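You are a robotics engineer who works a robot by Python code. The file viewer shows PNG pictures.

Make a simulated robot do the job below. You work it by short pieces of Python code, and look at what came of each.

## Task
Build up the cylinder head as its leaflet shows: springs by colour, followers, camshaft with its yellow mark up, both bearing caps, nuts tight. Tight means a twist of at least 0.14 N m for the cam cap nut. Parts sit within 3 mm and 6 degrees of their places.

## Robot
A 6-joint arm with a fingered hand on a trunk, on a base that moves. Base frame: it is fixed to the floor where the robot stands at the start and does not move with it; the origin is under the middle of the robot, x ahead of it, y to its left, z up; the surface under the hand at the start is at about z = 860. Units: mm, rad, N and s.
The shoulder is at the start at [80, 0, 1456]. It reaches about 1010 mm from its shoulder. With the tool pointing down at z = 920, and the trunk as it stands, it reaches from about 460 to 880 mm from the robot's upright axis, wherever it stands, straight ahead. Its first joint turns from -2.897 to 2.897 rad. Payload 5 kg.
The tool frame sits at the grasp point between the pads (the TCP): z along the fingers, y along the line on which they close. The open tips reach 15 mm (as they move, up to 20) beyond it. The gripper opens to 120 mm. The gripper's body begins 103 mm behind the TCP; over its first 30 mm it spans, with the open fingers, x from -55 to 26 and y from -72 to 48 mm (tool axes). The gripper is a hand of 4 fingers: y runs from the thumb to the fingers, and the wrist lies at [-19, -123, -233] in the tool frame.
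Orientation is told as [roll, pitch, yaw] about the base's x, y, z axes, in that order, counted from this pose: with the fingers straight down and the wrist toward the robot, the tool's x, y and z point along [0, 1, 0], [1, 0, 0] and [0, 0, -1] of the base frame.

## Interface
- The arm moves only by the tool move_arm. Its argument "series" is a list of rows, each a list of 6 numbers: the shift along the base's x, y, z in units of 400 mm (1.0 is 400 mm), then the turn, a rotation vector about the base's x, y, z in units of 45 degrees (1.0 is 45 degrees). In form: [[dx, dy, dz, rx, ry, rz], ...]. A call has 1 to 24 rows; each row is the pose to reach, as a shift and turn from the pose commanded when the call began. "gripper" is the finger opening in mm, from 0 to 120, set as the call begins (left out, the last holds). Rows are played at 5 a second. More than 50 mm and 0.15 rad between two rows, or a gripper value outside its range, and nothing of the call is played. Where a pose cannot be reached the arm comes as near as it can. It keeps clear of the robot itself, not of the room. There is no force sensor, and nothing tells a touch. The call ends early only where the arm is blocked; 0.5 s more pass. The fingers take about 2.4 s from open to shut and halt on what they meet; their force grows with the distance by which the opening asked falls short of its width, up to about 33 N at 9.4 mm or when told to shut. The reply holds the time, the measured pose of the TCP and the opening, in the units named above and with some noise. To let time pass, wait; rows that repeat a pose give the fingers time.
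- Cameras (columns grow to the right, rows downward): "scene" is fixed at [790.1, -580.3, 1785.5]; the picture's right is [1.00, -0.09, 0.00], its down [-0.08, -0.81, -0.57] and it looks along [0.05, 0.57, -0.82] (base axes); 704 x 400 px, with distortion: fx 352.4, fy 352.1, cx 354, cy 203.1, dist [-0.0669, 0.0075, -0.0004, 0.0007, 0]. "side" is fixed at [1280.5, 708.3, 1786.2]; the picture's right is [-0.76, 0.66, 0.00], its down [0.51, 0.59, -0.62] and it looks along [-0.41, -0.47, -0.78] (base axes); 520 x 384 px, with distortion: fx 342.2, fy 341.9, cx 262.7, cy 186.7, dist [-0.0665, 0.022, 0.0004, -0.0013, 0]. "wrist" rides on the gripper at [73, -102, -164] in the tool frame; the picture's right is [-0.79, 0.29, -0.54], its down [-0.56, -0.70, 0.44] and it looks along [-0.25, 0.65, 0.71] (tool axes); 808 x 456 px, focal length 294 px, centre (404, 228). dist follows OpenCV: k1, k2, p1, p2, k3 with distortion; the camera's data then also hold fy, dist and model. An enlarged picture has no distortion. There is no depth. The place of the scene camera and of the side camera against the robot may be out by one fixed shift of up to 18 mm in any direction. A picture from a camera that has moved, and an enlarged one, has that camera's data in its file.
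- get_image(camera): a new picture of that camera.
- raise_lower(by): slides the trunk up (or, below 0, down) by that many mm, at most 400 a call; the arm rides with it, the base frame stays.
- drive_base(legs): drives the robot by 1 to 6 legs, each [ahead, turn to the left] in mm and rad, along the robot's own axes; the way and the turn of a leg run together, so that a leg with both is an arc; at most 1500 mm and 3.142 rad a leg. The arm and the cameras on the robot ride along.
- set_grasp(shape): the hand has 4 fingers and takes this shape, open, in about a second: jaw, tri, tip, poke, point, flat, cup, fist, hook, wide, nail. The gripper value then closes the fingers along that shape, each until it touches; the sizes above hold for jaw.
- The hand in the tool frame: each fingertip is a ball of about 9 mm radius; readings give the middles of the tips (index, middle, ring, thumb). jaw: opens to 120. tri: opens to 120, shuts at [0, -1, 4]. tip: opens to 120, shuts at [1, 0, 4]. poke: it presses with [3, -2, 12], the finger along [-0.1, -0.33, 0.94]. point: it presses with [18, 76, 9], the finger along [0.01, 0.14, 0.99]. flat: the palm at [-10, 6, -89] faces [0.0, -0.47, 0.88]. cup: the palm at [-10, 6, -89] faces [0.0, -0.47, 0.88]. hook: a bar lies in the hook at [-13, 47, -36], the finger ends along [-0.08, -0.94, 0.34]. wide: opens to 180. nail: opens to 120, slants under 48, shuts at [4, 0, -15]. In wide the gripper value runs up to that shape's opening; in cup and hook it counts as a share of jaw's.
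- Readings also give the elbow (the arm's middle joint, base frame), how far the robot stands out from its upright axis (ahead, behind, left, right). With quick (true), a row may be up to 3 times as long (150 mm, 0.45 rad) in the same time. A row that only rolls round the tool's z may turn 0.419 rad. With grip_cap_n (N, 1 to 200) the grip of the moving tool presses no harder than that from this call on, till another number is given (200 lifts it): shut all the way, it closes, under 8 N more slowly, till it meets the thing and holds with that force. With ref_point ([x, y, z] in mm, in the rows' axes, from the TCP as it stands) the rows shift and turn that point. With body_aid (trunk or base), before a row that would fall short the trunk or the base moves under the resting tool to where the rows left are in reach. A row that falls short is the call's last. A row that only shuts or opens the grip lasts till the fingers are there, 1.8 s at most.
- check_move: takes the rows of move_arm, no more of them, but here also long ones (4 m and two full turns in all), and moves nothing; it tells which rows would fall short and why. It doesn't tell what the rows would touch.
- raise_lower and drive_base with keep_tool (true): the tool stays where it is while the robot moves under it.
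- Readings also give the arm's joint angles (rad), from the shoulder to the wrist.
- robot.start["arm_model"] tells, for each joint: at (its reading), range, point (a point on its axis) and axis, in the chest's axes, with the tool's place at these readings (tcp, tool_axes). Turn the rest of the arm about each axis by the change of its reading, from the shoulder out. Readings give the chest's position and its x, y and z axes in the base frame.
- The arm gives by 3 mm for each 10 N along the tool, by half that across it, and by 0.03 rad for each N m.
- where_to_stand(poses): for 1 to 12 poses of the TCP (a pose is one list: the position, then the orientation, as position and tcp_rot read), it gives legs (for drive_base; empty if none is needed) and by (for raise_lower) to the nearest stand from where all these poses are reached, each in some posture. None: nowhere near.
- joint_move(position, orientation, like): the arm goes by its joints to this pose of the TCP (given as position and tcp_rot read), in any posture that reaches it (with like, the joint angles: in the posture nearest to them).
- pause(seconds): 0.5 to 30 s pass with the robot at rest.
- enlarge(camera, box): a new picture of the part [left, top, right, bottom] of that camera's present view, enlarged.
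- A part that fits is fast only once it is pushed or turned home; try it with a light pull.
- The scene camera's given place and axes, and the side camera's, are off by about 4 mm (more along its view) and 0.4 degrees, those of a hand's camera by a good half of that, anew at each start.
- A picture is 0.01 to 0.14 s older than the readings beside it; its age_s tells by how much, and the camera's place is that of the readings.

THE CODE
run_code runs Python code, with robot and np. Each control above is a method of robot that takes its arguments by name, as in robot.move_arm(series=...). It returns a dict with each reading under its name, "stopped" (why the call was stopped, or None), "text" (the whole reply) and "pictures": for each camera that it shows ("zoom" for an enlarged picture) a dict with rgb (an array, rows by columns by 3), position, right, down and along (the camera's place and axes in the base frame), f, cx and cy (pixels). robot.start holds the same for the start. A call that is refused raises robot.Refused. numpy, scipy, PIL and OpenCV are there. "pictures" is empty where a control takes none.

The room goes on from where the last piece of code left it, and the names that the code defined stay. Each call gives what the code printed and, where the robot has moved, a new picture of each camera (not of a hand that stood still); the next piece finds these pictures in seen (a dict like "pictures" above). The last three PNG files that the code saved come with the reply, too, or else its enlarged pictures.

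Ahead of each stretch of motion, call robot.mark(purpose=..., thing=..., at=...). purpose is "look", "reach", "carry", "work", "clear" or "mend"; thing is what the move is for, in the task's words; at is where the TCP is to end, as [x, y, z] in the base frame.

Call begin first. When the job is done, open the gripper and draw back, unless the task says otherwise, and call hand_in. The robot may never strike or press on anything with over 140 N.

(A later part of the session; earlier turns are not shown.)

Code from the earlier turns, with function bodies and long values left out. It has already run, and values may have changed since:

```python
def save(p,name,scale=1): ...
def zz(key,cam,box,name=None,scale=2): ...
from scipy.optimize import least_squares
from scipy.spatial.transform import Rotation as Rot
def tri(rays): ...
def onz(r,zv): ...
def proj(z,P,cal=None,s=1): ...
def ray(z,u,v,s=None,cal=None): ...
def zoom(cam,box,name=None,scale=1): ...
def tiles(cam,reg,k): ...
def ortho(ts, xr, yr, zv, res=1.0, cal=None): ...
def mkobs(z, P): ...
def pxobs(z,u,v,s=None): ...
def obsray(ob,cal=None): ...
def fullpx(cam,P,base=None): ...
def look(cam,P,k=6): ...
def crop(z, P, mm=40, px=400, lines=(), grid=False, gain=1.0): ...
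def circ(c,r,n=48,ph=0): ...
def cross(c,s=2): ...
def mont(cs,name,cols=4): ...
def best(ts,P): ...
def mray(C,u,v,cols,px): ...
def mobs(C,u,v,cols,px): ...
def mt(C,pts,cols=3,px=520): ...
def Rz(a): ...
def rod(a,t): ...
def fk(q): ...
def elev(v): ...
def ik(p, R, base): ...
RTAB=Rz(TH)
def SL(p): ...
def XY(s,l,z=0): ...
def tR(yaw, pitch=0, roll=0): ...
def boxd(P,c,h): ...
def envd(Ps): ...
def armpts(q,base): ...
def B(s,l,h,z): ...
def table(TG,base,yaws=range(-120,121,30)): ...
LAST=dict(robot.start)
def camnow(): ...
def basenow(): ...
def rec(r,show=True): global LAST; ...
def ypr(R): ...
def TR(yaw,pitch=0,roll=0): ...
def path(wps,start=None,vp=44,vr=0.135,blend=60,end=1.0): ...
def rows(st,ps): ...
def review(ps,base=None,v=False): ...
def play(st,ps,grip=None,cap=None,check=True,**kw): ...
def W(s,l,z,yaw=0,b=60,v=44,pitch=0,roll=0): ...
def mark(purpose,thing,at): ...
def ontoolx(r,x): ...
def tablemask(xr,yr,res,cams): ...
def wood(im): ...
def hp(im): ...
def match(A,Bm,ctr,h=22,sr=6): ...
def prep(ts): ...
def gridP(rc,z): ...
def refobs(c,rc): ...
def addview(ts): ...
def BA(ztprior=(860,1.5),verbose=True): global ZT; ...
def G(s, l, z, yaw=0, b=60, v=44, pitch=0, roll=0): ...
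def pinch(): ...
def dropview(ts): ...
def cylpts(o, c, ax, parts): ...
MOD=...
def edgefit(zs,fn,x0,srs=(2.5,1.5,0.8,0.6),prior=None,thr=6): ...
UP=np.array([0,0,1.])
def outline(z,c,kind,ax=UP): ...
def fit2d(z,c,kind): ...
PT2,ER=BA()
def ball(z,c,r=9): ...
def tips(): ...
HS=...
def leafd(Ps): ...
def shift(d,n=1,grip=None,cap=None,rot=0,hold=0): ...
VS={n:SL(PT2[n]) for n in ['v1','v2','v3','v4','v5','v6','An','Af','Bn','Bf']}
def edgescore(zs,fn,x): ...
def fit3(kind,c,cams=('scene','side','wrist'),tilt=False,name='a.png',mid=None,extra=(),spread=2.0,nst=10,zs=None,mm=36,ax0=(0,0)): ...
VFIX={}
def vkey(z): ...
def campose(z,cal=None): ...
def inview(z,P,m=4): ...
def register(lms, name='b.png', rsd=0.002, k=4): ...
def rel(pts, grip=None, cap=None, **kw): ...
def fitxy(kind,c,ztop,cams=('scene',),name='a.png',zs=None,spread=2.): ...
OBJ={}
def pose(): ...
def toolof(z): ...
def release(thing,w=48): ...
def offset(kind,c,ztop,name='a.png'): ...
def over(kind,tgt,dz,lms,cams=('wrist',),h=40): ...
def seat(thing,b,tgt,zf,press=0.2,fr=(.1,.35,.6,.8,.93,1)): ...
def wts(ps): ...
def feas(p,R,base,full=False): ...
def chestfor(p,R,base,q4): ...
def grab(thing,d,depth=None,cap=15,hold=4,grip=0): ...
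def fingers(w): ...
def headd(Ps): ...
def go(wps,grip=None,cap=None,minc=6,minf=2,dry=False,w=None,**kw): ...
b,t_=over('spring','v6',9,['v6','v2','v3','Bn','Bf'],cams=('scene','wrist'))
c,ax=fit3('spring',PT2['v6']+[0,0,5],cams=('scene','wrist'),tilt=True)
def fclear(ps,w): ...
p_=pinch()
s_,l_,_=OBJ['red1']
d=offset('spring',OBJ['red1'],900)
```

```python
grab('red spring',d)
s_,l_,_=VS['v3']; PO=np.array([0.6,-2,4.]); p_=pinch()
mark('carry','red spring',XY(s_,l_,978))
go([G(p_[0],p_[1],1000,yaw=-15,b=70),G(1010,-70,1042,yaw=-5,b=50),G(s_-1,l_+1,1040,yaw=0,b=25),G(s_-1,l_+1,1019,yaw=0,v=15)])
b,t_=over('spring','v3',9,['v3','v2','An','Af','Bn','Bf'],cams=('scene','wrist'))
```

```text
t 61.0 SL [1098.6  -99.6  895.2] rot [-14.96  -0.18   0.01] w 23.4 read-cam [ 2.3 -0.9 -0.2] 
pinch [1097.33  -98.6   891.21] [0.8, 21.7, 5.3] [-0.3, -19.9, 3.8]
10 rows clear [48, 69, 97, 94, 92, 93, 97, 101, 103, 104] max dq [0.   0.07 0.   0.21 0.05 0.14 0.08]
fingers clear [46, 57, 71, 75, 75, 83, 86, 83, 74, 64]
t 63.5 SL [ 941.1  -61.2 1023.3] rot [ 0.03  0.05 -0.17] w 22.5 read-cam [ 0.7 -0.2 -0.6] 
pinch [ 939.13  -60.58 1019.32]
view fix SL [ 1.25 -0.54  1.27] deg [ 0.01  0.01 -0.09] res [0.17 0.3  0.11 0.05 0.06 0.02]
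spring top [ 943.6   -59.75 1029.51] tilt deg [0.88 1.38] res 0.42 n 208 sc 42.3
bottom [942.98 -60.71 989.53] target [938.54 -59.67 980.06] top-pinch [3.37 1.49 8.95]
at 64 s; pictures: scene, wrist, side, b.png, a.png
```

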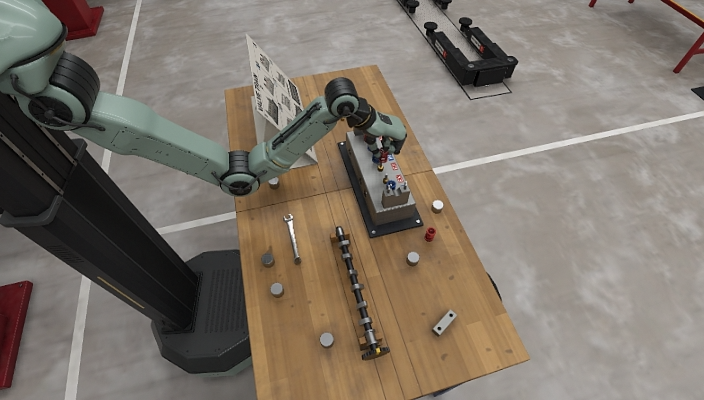

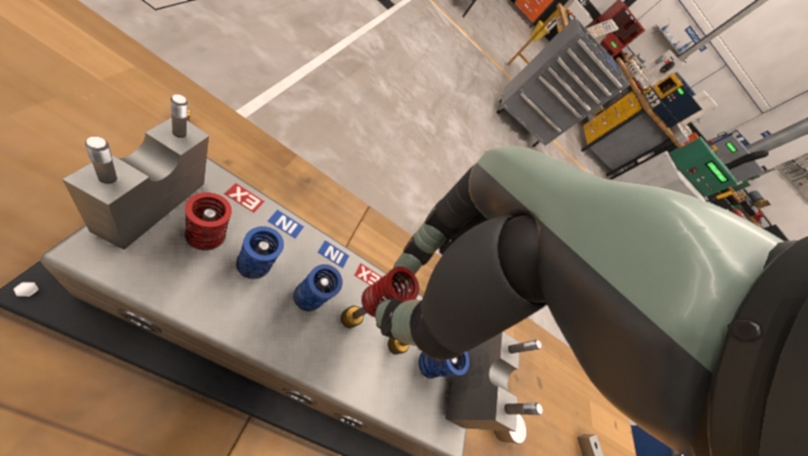

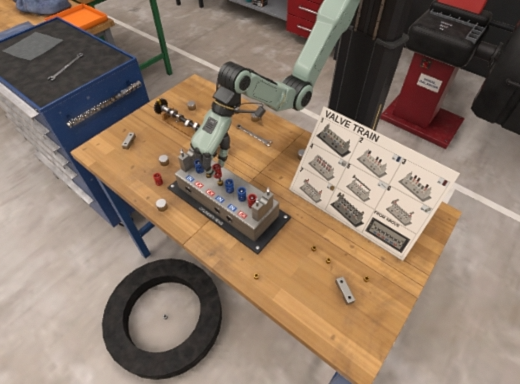

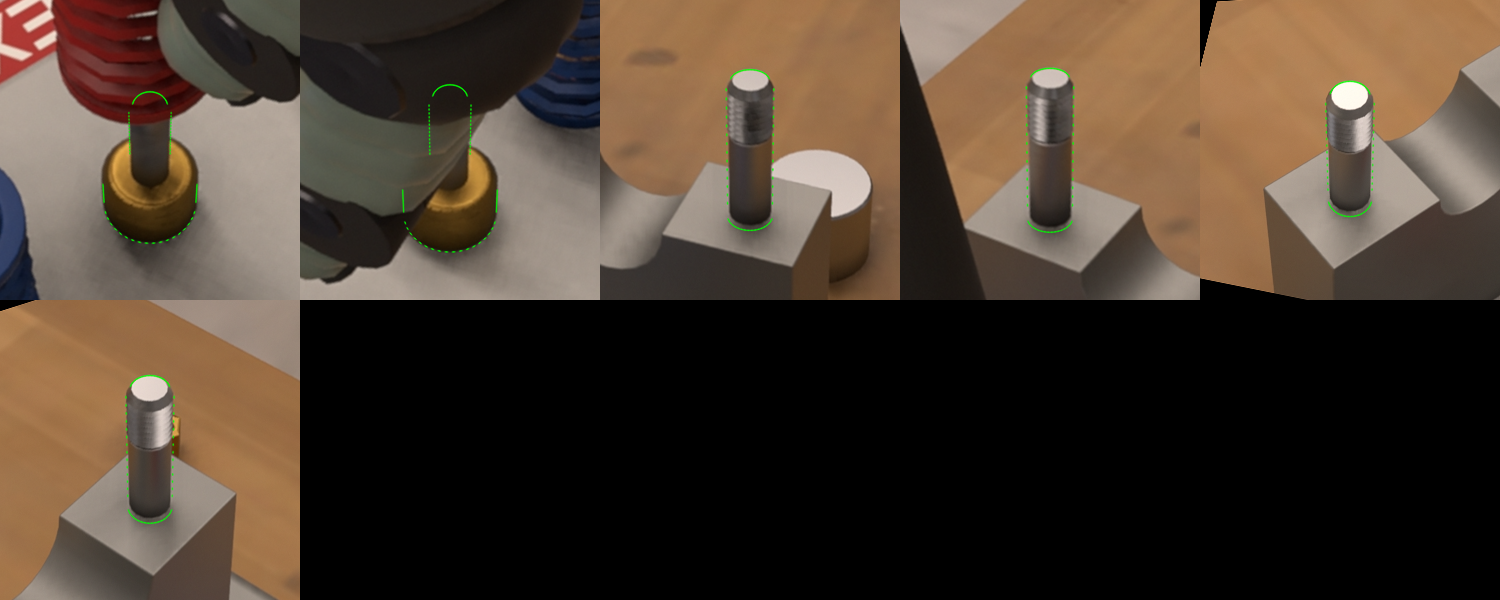

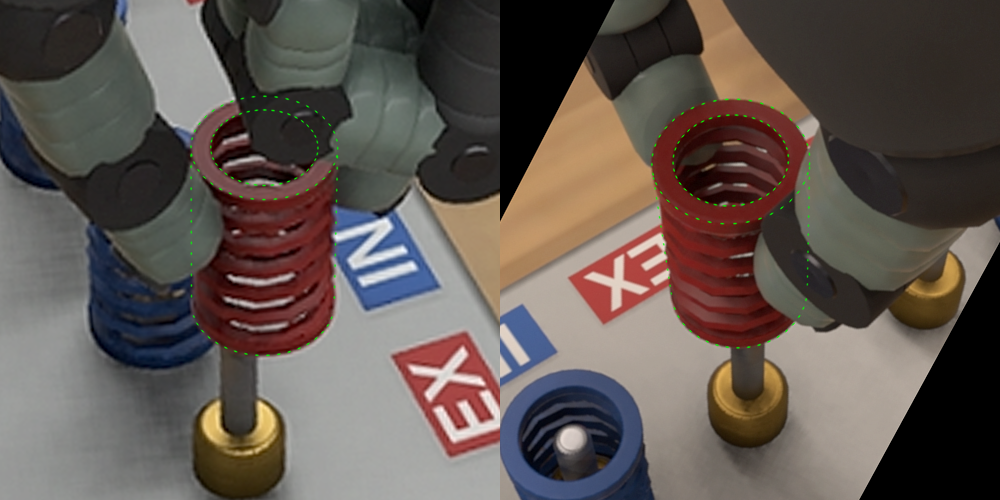

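```python
STUDS=lambda: [(PT2[n],'stud') for n in ['An','Af','Bn','Bf']]
seat('red spring',b,'v3',945)
register(STUDS(),name=None)
c,ax=fit3('spring',PT2['v3']+[0,0,5],cams=('scene','wrist'),tilt=True,name='b.png'); bb=SL(c-40*ax); print(bb)
assert bb[2]<947.5 and np.hypot(*(bb[:2]-VS['v3'][:2]))<1.8
PO=np.array([0.6,-1.5,4.]); release('red spring',48); p_=pinch(); s_,l_,_=OBJ['red2']
mark('reach','red spring',XY(s_,l_,895))
go([G(p_[0],p_[1],1030,yaw=0,b=30),G(1030,-170,1060,yaw=0,b=60),G(s_,l_,1000,yaw=-5,b=60),G(s_-1,l_+1,891,yaw=-5,v=28)])
d=offset('spring',OBJ['red2'],900)
```

```text
t 65.2 SL [937.3 -59.7 978.8] rot [-0.08 -0.   -0.07] w 22.8 read-cam [-0.8 -0.8 -0.5] 
pinch [935.34 -59.08 974.79] [1.1, 20.0, 4.3] [0.2, -18.7, 3.5]
view fix SL [-0.08 -1.4   0.59] deg [ 0.07 -0.1   0.08] res [0.08 0.1  0.54 0.51]
spring top [938.95 -58.37 985.5 ] tilt deg [1.01 0.77] res 0.54 n 210 sc 42.6
[938.24407161 -58.91252538 945.50828548]
t 66.9 SL [936.  -59.8 978. ] rot [-0.07  0.22 -0.03] w 49.8 read-cam [2.3 0.7 0.2] 
pinch [934.44 -59.21 974.05] [-0.3, 32.2, 6.0] [0.6, -34.0, 2.7]
13 rows clear [105, 106, 112, 124, 139, 154, 146, 132, 118, 101, 81, 61, 52] max dq [0.05 0.08 0.   0.13 0.03 0.07 0.04]
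fingers clear [32, 62, 68, 59, 30, 16, 28, 48, 59, 59, 47, 22, 10]
t 70.0 SL [1024.4 -283.   896.4] rot [-4.77 -0.07 -0.05] w 49.4 read-cam [-0.7  1.5  0.1] 
pinch [1023.01 -282.24  892.39]
spring top [1023.32 -282.1   899.33] tilt deg [ 0. -0.] res 0.22 n 129 sc 24.4
object - pinch [0.31 0.14 6.94]
at 70 s; pictures: scene, wrist, side, b.png, a.png
```

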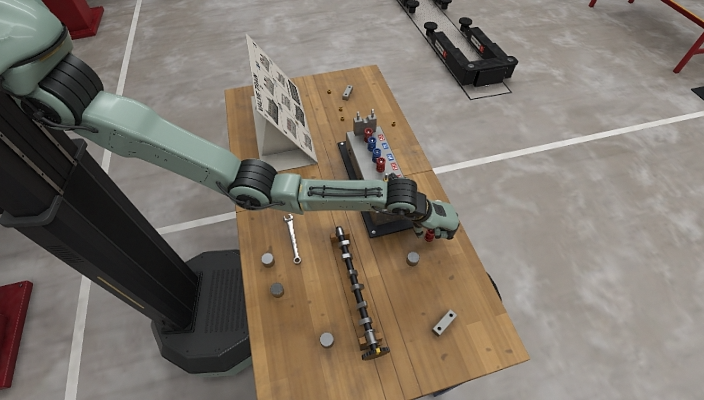

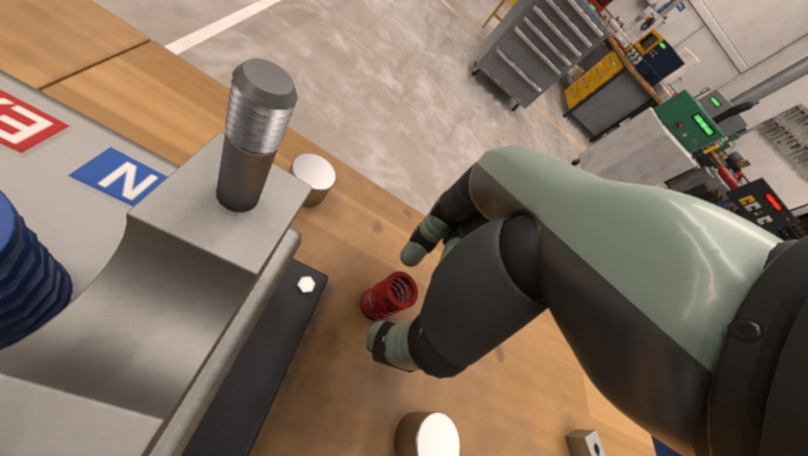

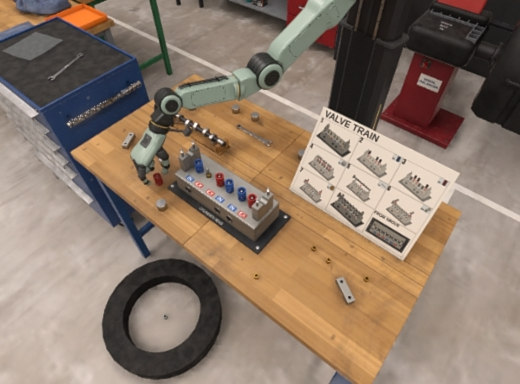

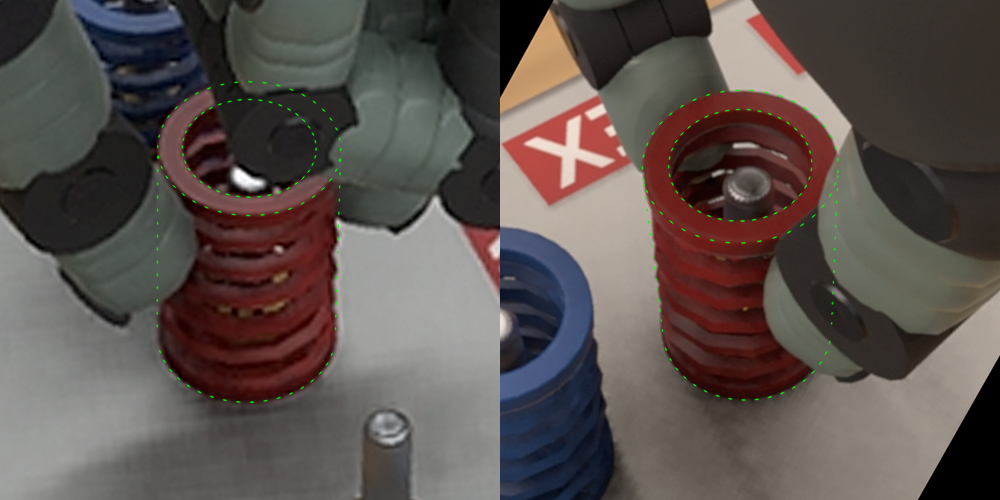

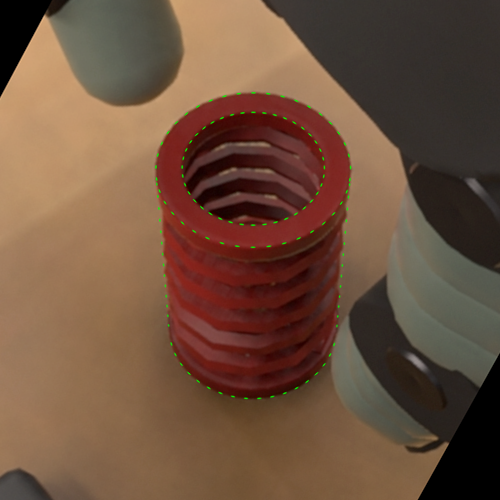

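```python
grab('red spring',d)
s_,l_,_=VS['v2']; PO=np.array([0.6,-1.5,4.]); p_=pinch()
mark('carry','red spring',XY(s_,l_,978))
go([G(p_[0],p_[1],1040,yaw=-5,b=70),G(1015,-170,1085,yaw=0,b=60),G(s_-1,l_+1,1060,yaw=0,b=30),G(s_-1,l_+1,1021,yaw=0,v=20)])
b,t_=over('spring','v2',7,['v2','An','Af','Bn','Bf'],cams=('scene','wrist'))
```

```text
t 72.9 SL [1024.8 -280.7  895.5] rot [-4.92 -0.09 -0.07] w 21.7 read-cam [-0.5 -0.1  1.1] 
pinch [1023.33 -279.97  891.45] [1.5, 16.8, 3.8] [0.3, -21.1, 3.1]
12 rows clear [61, 85, 115, 142, 161, 169, 152, 137, 128, 125, 126, 127] max dq [0.05 0.08 0.   0.14 0.02 0.1  0.04]
fingers clear [23, 53, 65, 66, 56, 39, 38, 48, 63, 58, 44, 37]
t 75.7 SL [ 938.8 -107.5 1024.6] rot [-0.32 -0.03 -0.05] w 21.7 read-cam [ 1.4 -1.4 -0.3] 
pinch [ 937.35 -106.9  1020.62]
numpy/_core/fromnumeric.py:3860: RuntimeWarning: Mean of empty slice.
  return _methods._mean(a, axis=axis, dtype=dtype,
numpy/_core/_methods.py:144: RuntimeWarning: invalid value encountered in scalar divide
  ret = ret.dtype.type(ret / rcount)
view fix SL [ 1.05 -2.52  1.08] deg [0.1  0.05 0.05] res [0.22 0.53 2.03 0.07]
spring top [ 938.95 -109.83 1029.4 ] tilt deg [ 0.54 -0.02] res 0.43 n 204 sc 42.7
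bottom [ 938.58 -109.81  989.4 ] target [ 938.75 -109.61  979.88] top-pinch [ 0.63 -0.8   7.92]
at 76 s; pictures: scene, wrist, side, b.png, a.png
```

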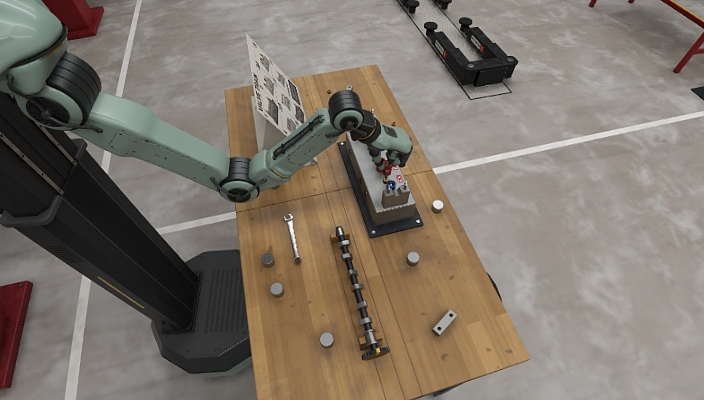

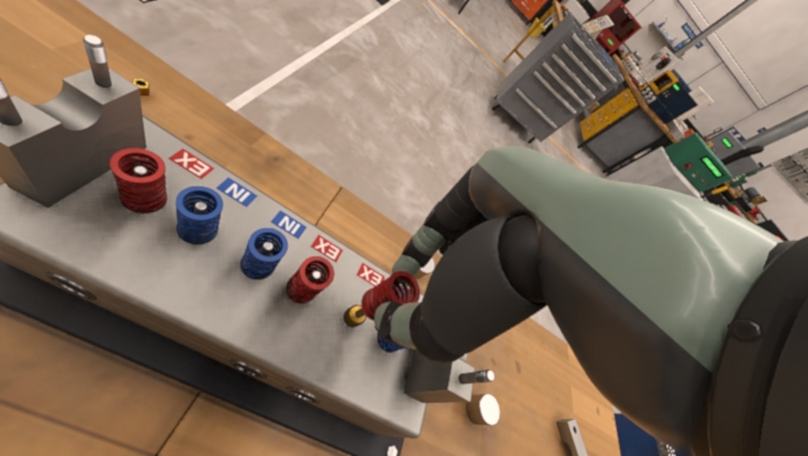

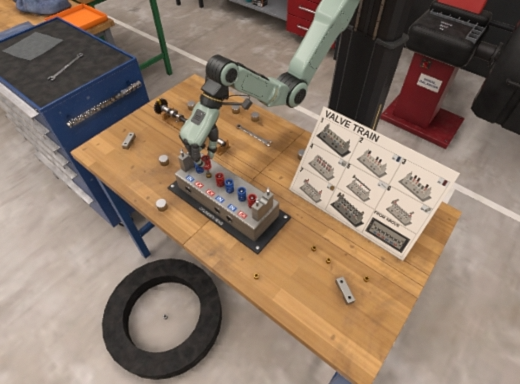

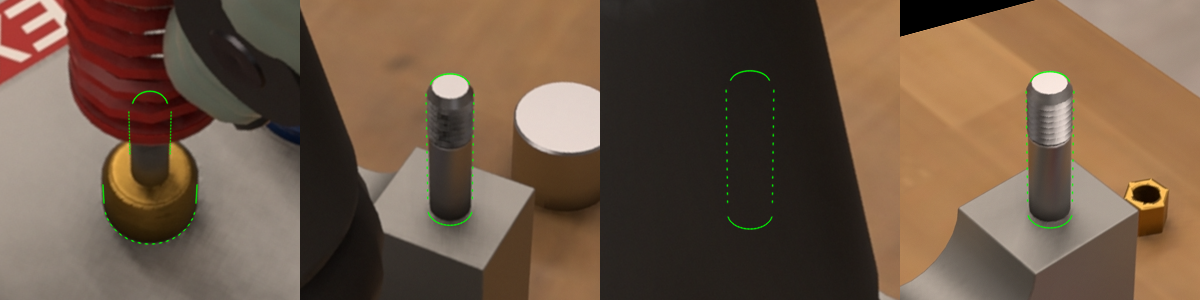

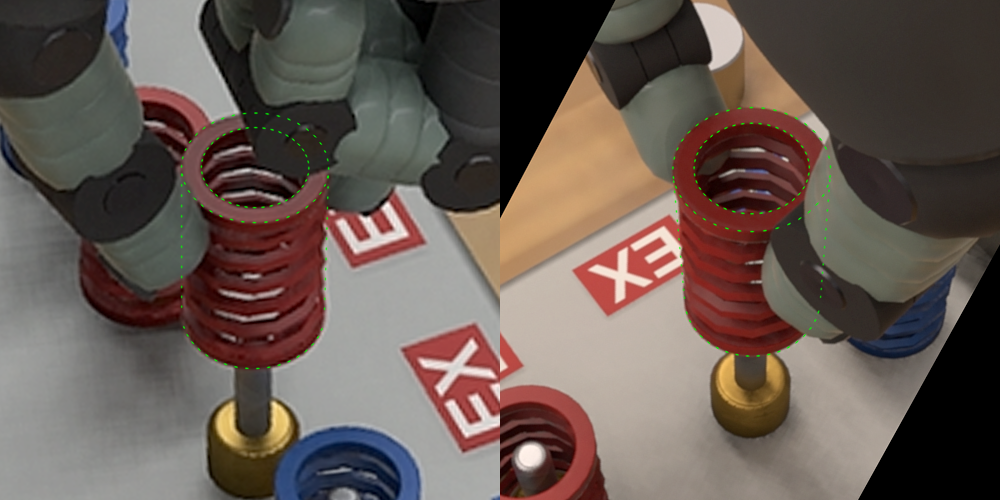

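```python
import warnings; warnings.filterwarnings('ignore')
seat('red spring',b,'v2',945)
register([(PT2[n],'stud') for n in ['An','Bf']],name=None)
c,ax=fit3('spring',PT2['v2']+[0,0,5],cams=('scene','wrist'),tilt=True,name='b.png'); bb=SL(c-40*ax); print(bb)
assert bb[2]<947.5 and np.hypot(*(bb[:2]-VS['v2'][:2]))<1.8
PO=np.array([0.6,-1.5,4.]); release('red spring',54); p_=pinch(); s_,l_,_=OBJ['fol1']
mark('reach','follower',XY(s_,l_,882))
go([G(p_[0],p_[1],1030,yaw=0,b=30),G(1040,-135,1050,yaw=-10,b=60),G(s_,l_,980,yaw=-20,b=60),G(s_-1,l_+1,879,yaw=-20,v=28)])
d=offset('fol',OBJ['fol1'],886)
```

```text
t 77.1 SL [ 937.7 -108.7  980.7] rot [-0.33  0.04 -0.03] w 19.8 read-cam [ 2.3 -0.9 -0.1] 
pinch [ 936.19 -108.1   976.66] [1.3, 18.0, 4.7] [1.0, -19.7, 2.5]
view fix SL [ 1.59 -0.6   2.09] deg [-0.03 -0.03  0.02] res [0.02]
spring top [ 939.88 -109.82  985.35] tilt deg [ 1.42 -0.  ] res 0.42 n 200 sc 42.1
[ 938.89579267 -109.81581538  945.36539718]
t 78.9 SL [ 938.6 -110.7  980. ] rot [-0.39 -0.03 -0.12] w 53.5 read-cam [ 0.8  0.8 -0.5] 
pinch [ 937.15 -110.14  976.  ] [-0.8, 36.5, 5.5] [1.0, -36.9, 2.9]
11 rows clear [126, 127, 122, 120, 124, 118, 99, 80, 59, 38, 26] max dq [0.02 0.1  0.   0.2  0.05 0.13 0.07]
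fingers clear [27, 35, 51, 51, 49, 45, 43, 38, 27, 15, 4]
t 81.6 SL [1084.  -192.8  887.3] rot [-19.69   0.01   0.28] w 54.1 read-cam [ 1.2  0.5 -1.9] 
pinch [1082.8  -191.7   883.33]
fol top [1083.2  -191.32  888.35] tilt deg [-0. -0.] res 0.28 n 55 sc 14.6
object - pinch [0.4  0.38 5.01]
at 82 s; pictures: scene, wrist, side, b.png, a.png
```

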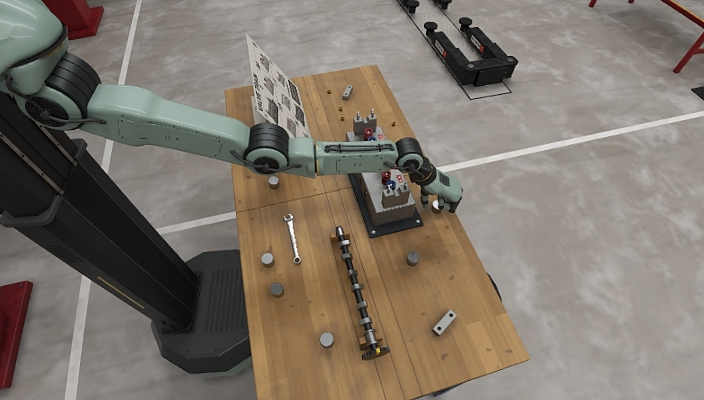

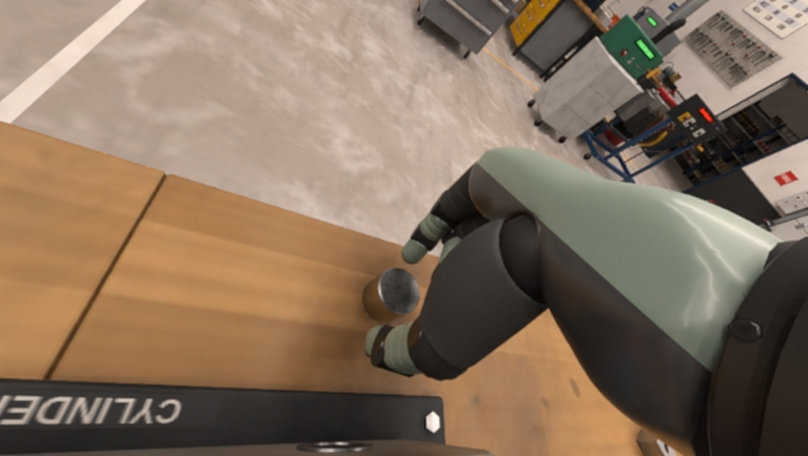

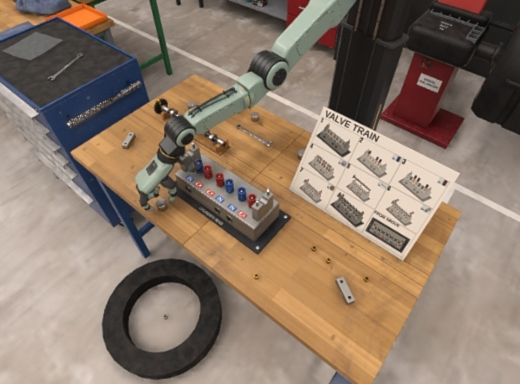

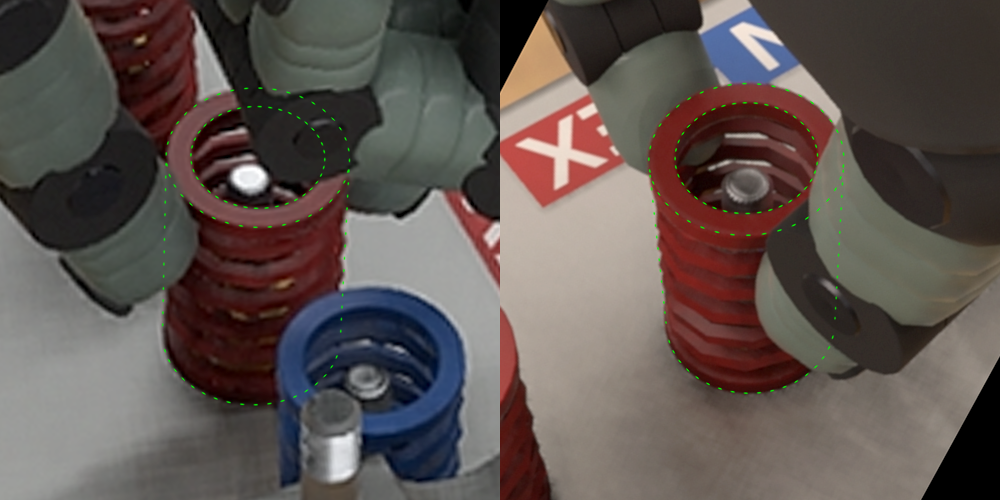

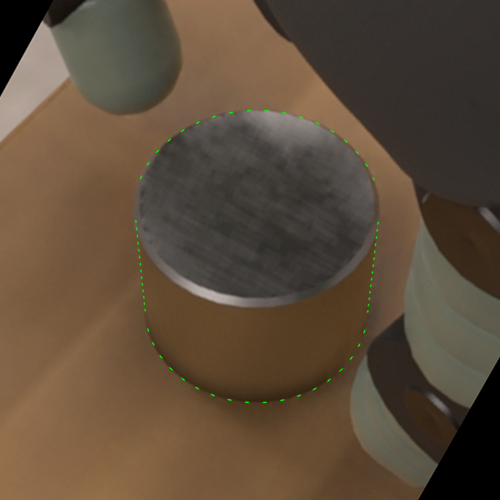

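```python
zs=[look('wrist',XY(1084,-192,875),4)]
def fn(x,o): return cylpts(o,x[:3],UP,[('c',16.5,-0.9,'far'),('c',x[3],0,'near'),('s',16.5,-2,-24),('c',16.5,-x[4],'near')])
x,e,n=edgefit(zs,fn,list(XY(1083.2,-191.3,888.35))+[15.6,26],srs=(0.7,0.5,0.4)); print(SL(x[:3]),x[3:],e,n)
MOD['fol']=[('c',16.5,-0.9,'far'),('c',float(x[3]),0,'near'),('s',16.5,-2,-24),('c',16.5,-26,'near')]
c,ax=fit3('fol',x[:3],zs=zs,name='a.png'); d=SL(c)-pinch(); print(d)
cs=[]; SP={}
for n in ['v1','v2','v3','v4','v5','v6']:
    p=fitxy('spring',PT2[n],985,cams=('side',),name=None); SP[n]=SL(p); cs+=fitxy.cs; print(n,np.round(SP[n]-VS[n],2))
mont(cs,'b.png',3)
```

```text
[1082.84403299 -190.79191856  889.16732795] [15.71021512 25.62021695] 0.21903525601812393 66
fol top [1082.99 -191.03  888.84] tilt deg [-0.  0.] res 0.24 n 72 sc 17.0
[0.18455389 0.67131417 5.50851183]
spring [ 939.52 -149.8   985.  ] res 0.45 sc 21.0
v1 [ 0.86 -0.13  4.94]
spring [ 939.16 -110.2   985.  ] res 0.28 sc 29.4
v2 [ 0.4  -0.59  5.12]
spring [938.77 -58.89 985.  ] res 0.26 sc 30.0
v3 [0.23 0.77 4.94]
spring [937.96 -19.6  985.  ] res 0.34 sc 29.7
v4 [-0.69 -0.02  4.82]
spring [938.34  30.62 985.  ] res 0.35 sc 30.0
v5 [-0.47  0.01  5.02]
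spring [938.76  71.22 985.  ] res 0.36 sc 27.0
v6 [0.29 0.8  4.77]
at 82 s; pictures: a.png, b.png
```

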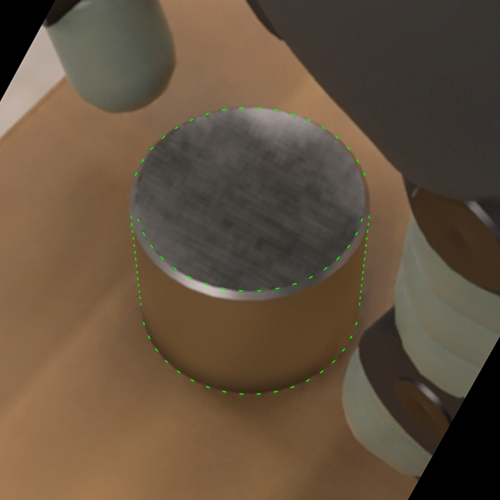

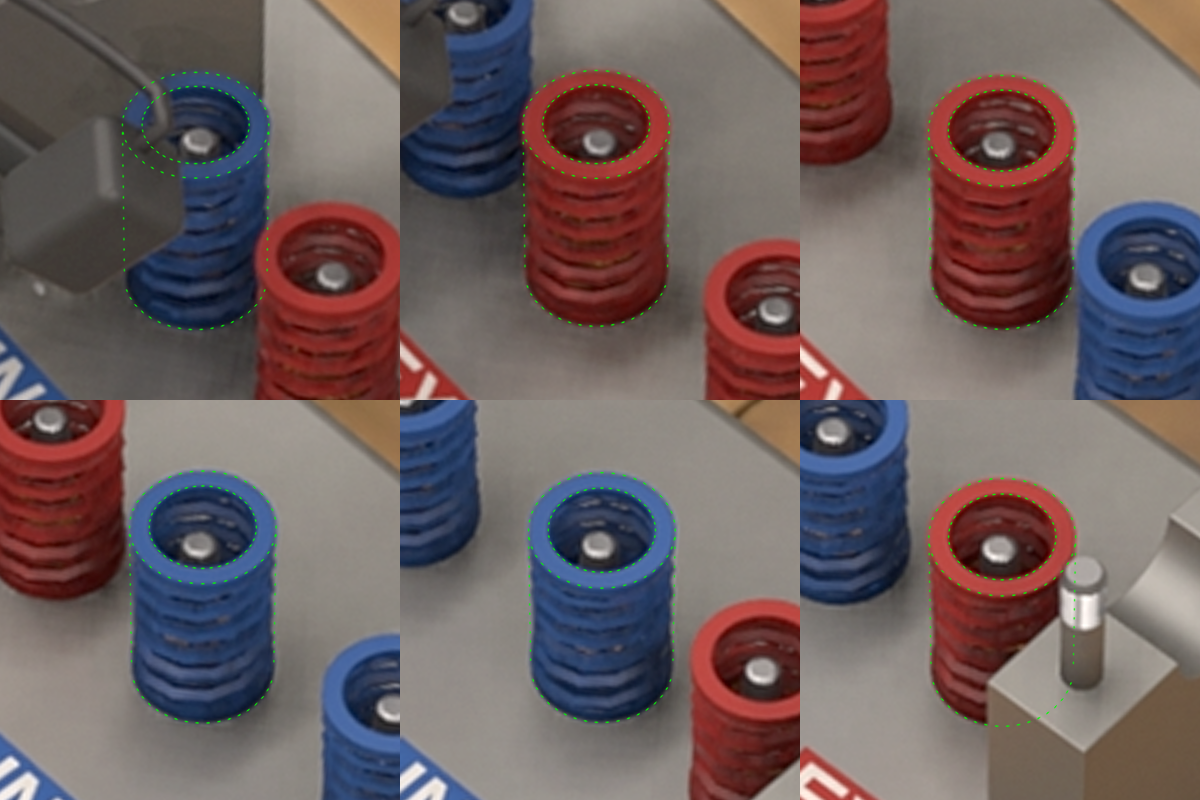

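```python
def over(kind,tgt,dz,lms,cams=('wrist',),h=40,T=None):
    register([((XY(*SP[n[1:]]),'spring') if n[0]=='s' else (PT2[n],'stud' if n[0] in 'AB' else 'stem')) for n in lms],name='b.png')
    c,ax=fit3(kind,XY(*pinch())+[0,0,dz],cams=cams,tilt=True,mid=XY(*pinch())-[0,0,15],mm=45)
    b=SL(c-h*ax); print('bottom',np.round(b,2),'target',np.round((SP if kind=='fol' else VS)[tgt],2),'top-pinch',np.round(SL(c)-pinch(),2)); return b,SL(c)
def register(lms,name='b.png',rsd=0.002,k=4):
    base=camnow(); key=vkey(base); VFIX.pop(key,None); ob=[]; cs=[]
    for c,kind in lms:
        if not inview(base,np.array([c,c-[0,0,25]]),10).all(): continue
        o,_=campose(base); dist=np.linalg.norm(c-o)
        z=look('wrist',c-[0,0,15],k if dist>170 else 3); a=(c-o)/dist; r=np.cross(a,UP); r/=np.linalg.norm(r); d=np.cross(a,r)
        fn=lambda x,o:cylpts(o,c+x[0]*r+x[1]*d,UP,MOD[kind]); cand=[]
        for x0 in [(0,0),(0,2),(0,-2),(2,0),(-2,0)]:
            x,e,n=edgefit([z],fn,x0); cand.append((edgescore([z],fn,x),tuple(x)))
        sc,x=max(cand); p=c+x[0]*r+x[1]*d; cs.append(crop(z,p-[0,0,15],30,300,outline(z,p,kind)))
        if sc>7: ob.append((c,(p-o)/np.linalg.norm(p-o)))
    o,_=campose(base)
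    def res(f):
        Q=Rot.from_rotvec(f[3:]).as_matrix()
        return np.concatenate([np.cross(c-o-f[:3],Q@d)/0.15 for c,d in ob]+[(f[:3]-RTAB@[1.3,-1.1,0.8])/1.2,f[3:]/rsd])
    s=least_squares(res,np.zeros(6),loss='soft_l1',f_scale=2,x_scale=[1,1,1,.001,.001,.001]); VFIX[key]=s.x
    print('view fix SL',np.round(SL(s.x[:3]),2),'deg',np.round(np.degrees(SL(s.x[3:])),2),'res',np.round(np.linalg.norm(s.fun[:-6].reshape(-1,3),axis=1)*.15,2))
    if name and cs: mont(cs,name,5)
    return s.x
grab('follower',d,depth=7)
s_,l_,_=SP['v2']; p_=pinch()
mark('carry','follower',XY(s_,l_,985))
go([G(p_[0],p_[1],990,yaw=-20,b=70),G(1030,-130,1045,yaw=-10,b=60),G(s_-1,l_+1,1035,yaw=0,b=22),G(s_-1,l_+1,1010,yaw=0,v=15)],minf=0)
b,t_=over('fol','v2',7,['sv3','sv4','sv5','An','Bf'],cams=('scene','side','wrist'),h=26)
```

```text
t 83.1 SL [1085.5 -191.8  883.7] rot [-19.7    0.02   0.35] w 27.5 read-cam [ 1.6 -0.2 -0.8] 
pinch [1084.26 -190.76  879.72] [1.6, 22.4, 5.0] [-0.1, -25.9, 3.3]
10 rows clear [40, 65, 96, 121, 121, 118, 121, 126, 127, 128] max dq [0.02 0.09 0.   0.19 0.05 0.14 0.07]
fingers clear [15, 31, 51, 53, 53, 55, 52, 44, 37, 31]
t 85.6 SL [ 938.4 -106.5 1012.7] rot [-0.03 -0.07 -0.28] w 26.7 read-cam [ 2.  -0.8  0.3] 
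pinch [ 936.91 -105.89 1008.67]
view fix SL [ 1.62 -1.67  1.07] deg [0.04 0.06 0.03] res [0.17 0.12 0.3  0.09 0.22]
fol top [ 937.83 -108.04 1015.64] tilt deg [ 1.06 -0.54] res 0.62 n 194 sc 61.4
bottom [ 937.35 -107.8   989.65] target [ 939.16 -110.2   985.  ] top-pinch [-0.56 -0.66  6.06]
at 86 s; pictures: scene, wrist, side, b.png, a.png
```

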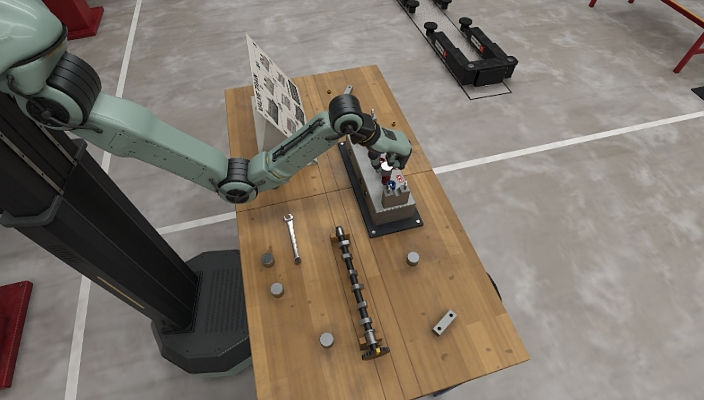

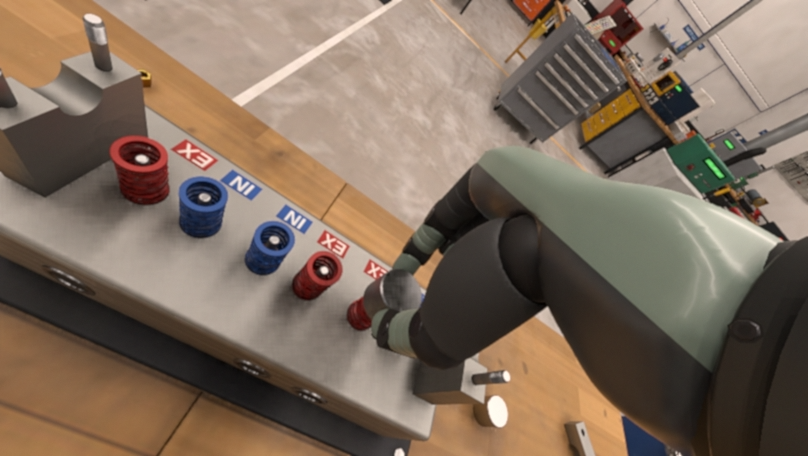

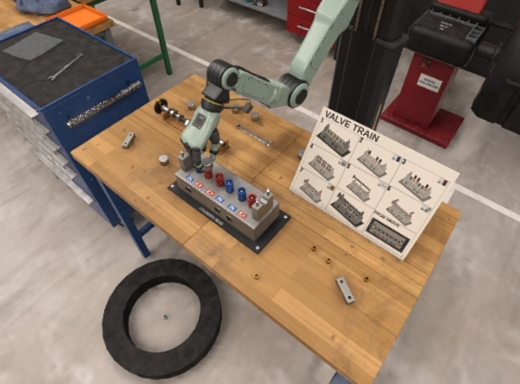

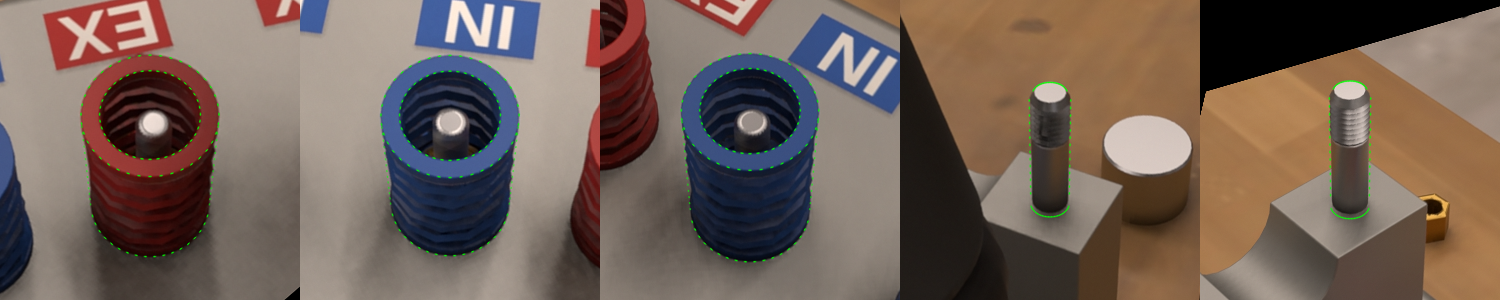

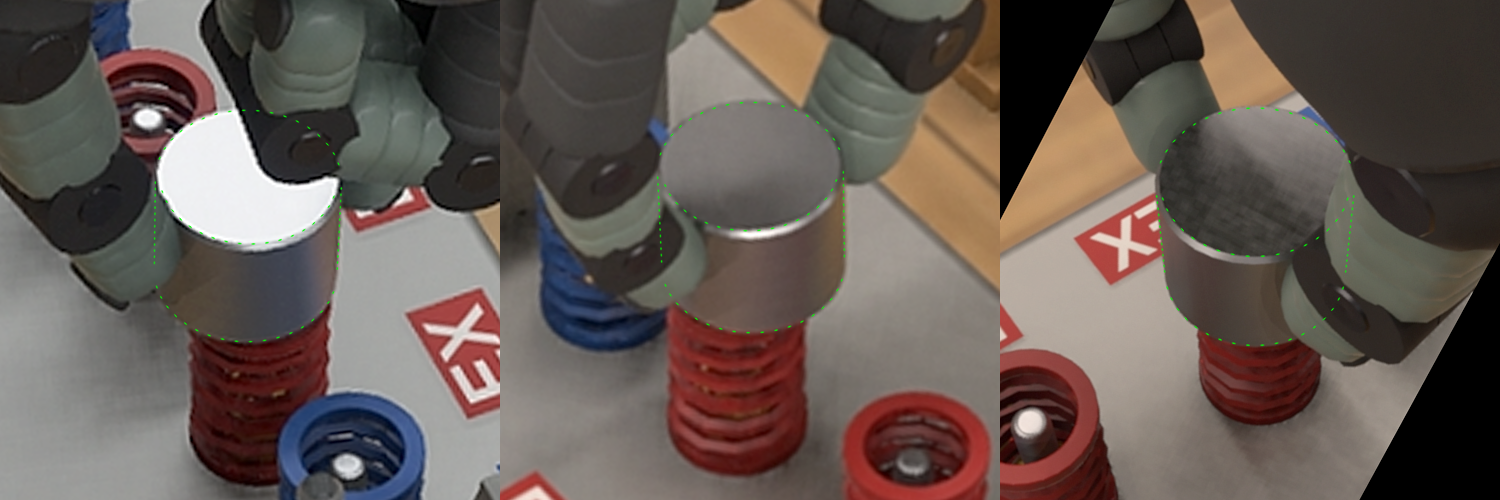

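```python
def seatf(b,tgt,top=988.5):
    d=SP[tgt][:2]-b[:2]; h=b[2]+26-top; g=b[2]-985; mark('carry','follower',pose()[0]+RTAB@np.array([d[0],d[1],-h]))
    return rel([(d[0],d[1],-z) for z in (g*.3,g*.75,g+4,g+11,h-4,h)])
seatf(b,'v2')
register([(XY(*SP[n]),'spring') for n in ['v3','v4','v5']],name=None)
c,ax=fit3('fol',XY(*SP['v2'][:2],988.5),cams=('scene','side','wrist'),tilt=True)
```

```text
t 87.0 SL [ 941.4 -109.8  986. ] rot [-0.12 -0.   -0.23] w 26.8 read-cam [ 1.4 -1.2  0.3] 
pinch [ 939.87 -109.23  981.99] [1.2, 20.1, 5.3] [1.4, -26.3, 2.7]
view fix SL [ 1.56 -1.34  0.39] deg [-0.05 -0.    0.06] res [0.1  0.02 0.08]
fol top [ 940.67 -111.01  989.12] tilt deg [ 0.82 -0.57] res 0.71 n 201 sc 61.3
at 87 s; pictures: scene, wrist, side, a.png
```

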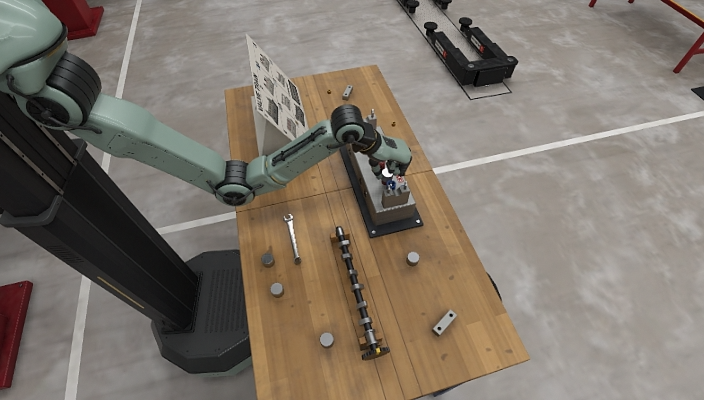

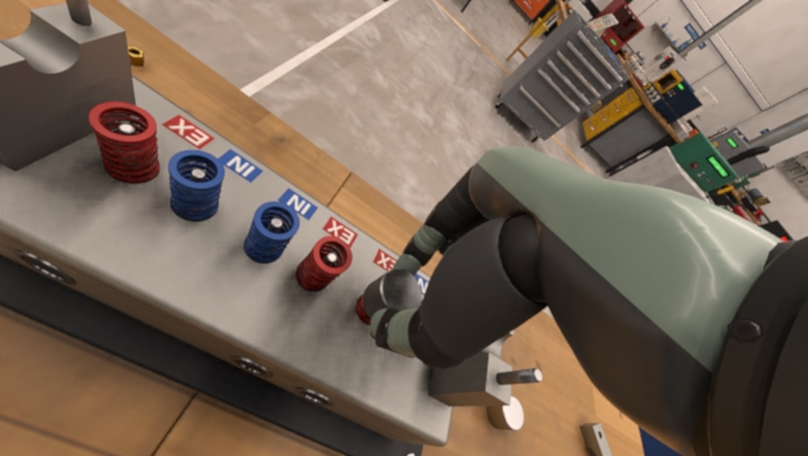

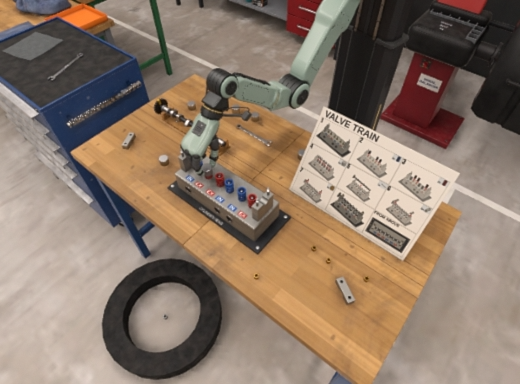

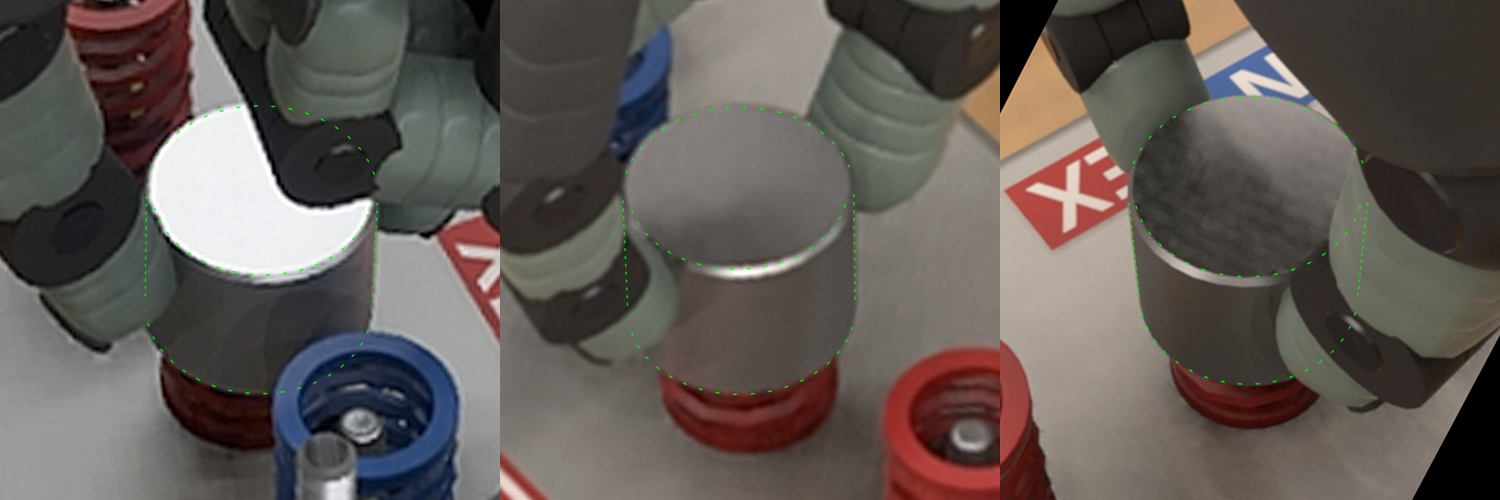

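```python
def measf(n,cams=('scene','side','wrist'),lms=None,name='a.png',z=988.5):
    if 'wrist' in cams: register(lms,name=None)
    c,ax=fit3('fol',XY(*VS[n][:2],z),cams=cams,tilt=True,name=name); m=SL(c-13*ax); d=VS[n][:2]-m[:2]; print(n,'mid off',np.round(-d,2),'top z %.2f'%SL(c)[2]); return d,SL(c)[2]
lm=[(XY(*SP[n]),'spring') for n in ['v3','v4','v5']]
d=VS['v2'][:2]-SL(c-13*ax)[:2]; print(d)
mark('carry','follower',pose()[0]+RTAB@[d[0],d[1],-.7])
rel([(d[0]*.9,d[1]*.9,-0.7)])
d,zt=measf('v2',lms=lm)
```

```text
[-1.73490743  1.27080785]
t 87.5 SL [ 941.  -109.2  986.4] rot [-0.03 -0.03 -0.29] w 26.8 read-cam [ 1.1 -2.  -0.4] 
pinch [ 939.47 -108.64  982.42] [1.2, 20.1, 5.3] [1.4, -26.3, 2.7]
view fix SL [ 0.96 -1.55 -0.2 ] deg [-0.03  0.02  0.02] res [0.05 0.03 0.03]
fol top [ 939.71 -110.59  989.05] tilt deg [0.93 0.11] res 0.67 n 198 sc 62.4
v2 mid off [ 0.75 -1.  ] top z 989.05
at 88 s; pictures: scene, wrist, side, a.png
```

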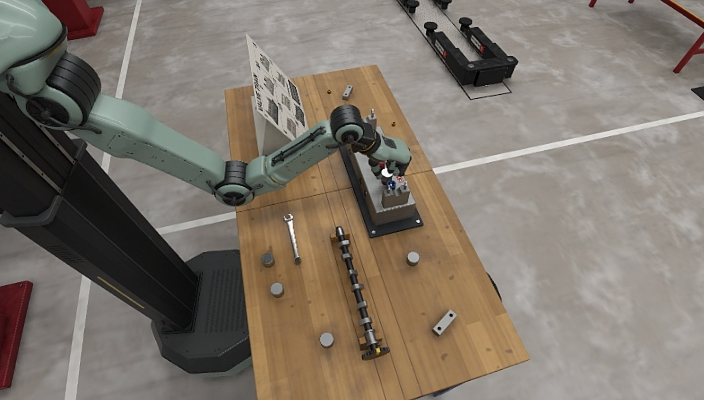

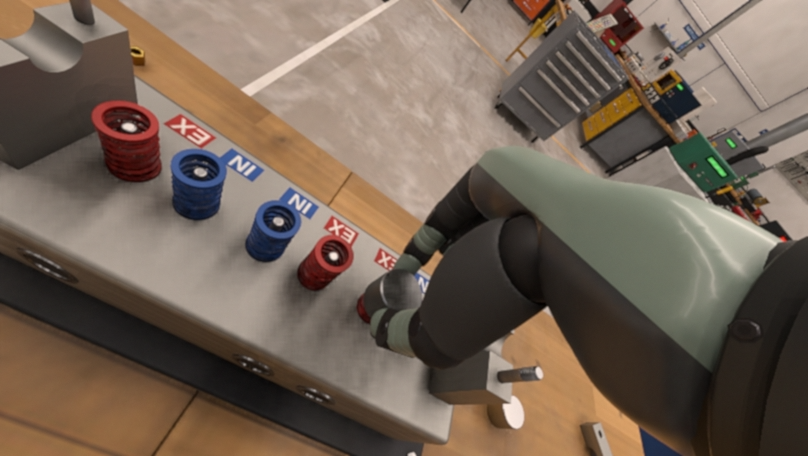

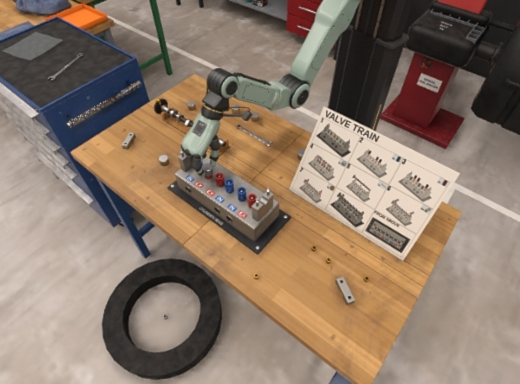

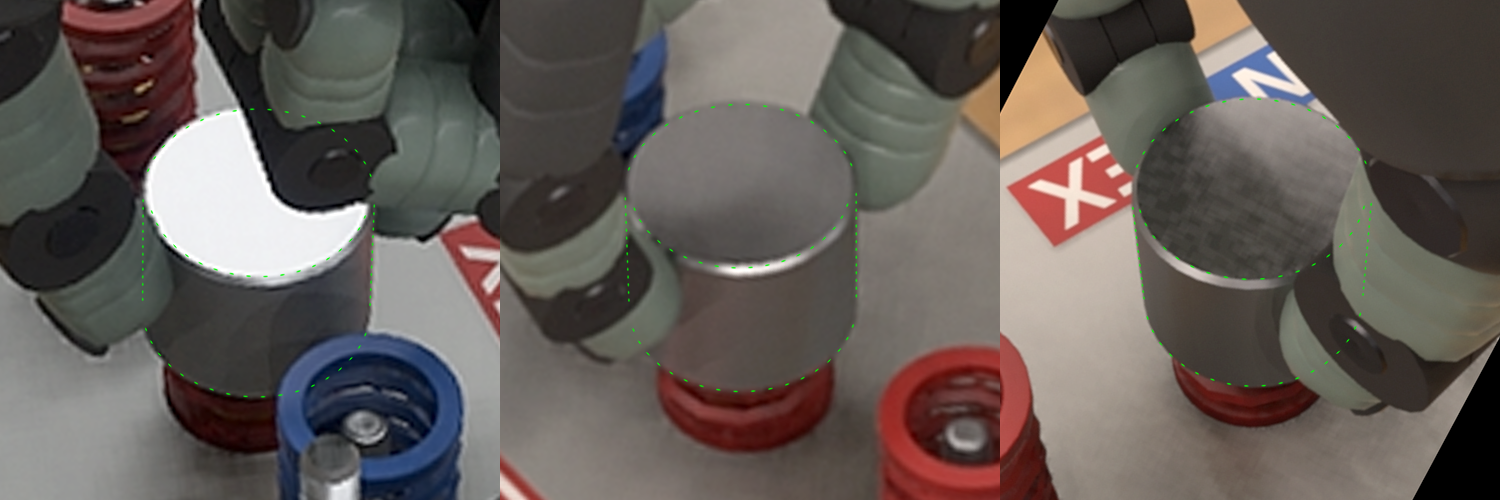

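```python
release('follower',54); p_=pinch(); s_,l_,_=OBJ['fol2']
mark('reach','follower',XY(s_,l_,882))
go([G(p_[0],p_[1],1060,yaw=0,b=35),G(944,-230,1075,yaw=0,b=50),G(s_,l_,1010,yaw=0,b=70),G(s_-1,l_+1,878,yaw=0,v=28)])
measf('v2',cams=('scene','side'),name='b.png')
d=offset('fol',OBJ['fol2'],886)
```

```text
t 89.1 SL [ 939.8 -110.   983.7] rot [-0.04  0.05 -0.27] w 55.3 read-cam [1.4 0.3 1.5] 
pinch [ 938.27 -109.42  979.65] [-0.2, 36.1, 4.1] [0.5, -37.8, 2.5]
14 rows clear [128, 127, 132, 152, 173, 179, 182, 180, 171, 161, 147, 133, 121, 116] max dq [0.07 0.06 0.   0.09 0.04 0.07 0.06]
fingers clear [28, 38, 55, 29, 28, 50, 80, 105, 118, 119, 107, 92, 82, 78]
t 92.4 SL [ 951.2 -338.1  883.4] rot [-0.02 -0.14  0.15] w 55.4 read-cam [-0.6  0.8 -0.8] 
pinch [ 949.75 -337.51  879.37]
fol top [ 939.33 -110.34  988.54] tilt deg [1.34 1.11] res 0.93 n 162 sc 54.5
v2 mid off [ 0.27 -0.97] top z 988.54
fol top [ 947.68 -337.13  887.8 ] tilt deg [-0.  0.] res 0.37 n 72 sc 17.9
object - pinch [-2.08  0.38  8.43]
at 92 s; pictures: scene, wrist, side, b.png, a.png
```

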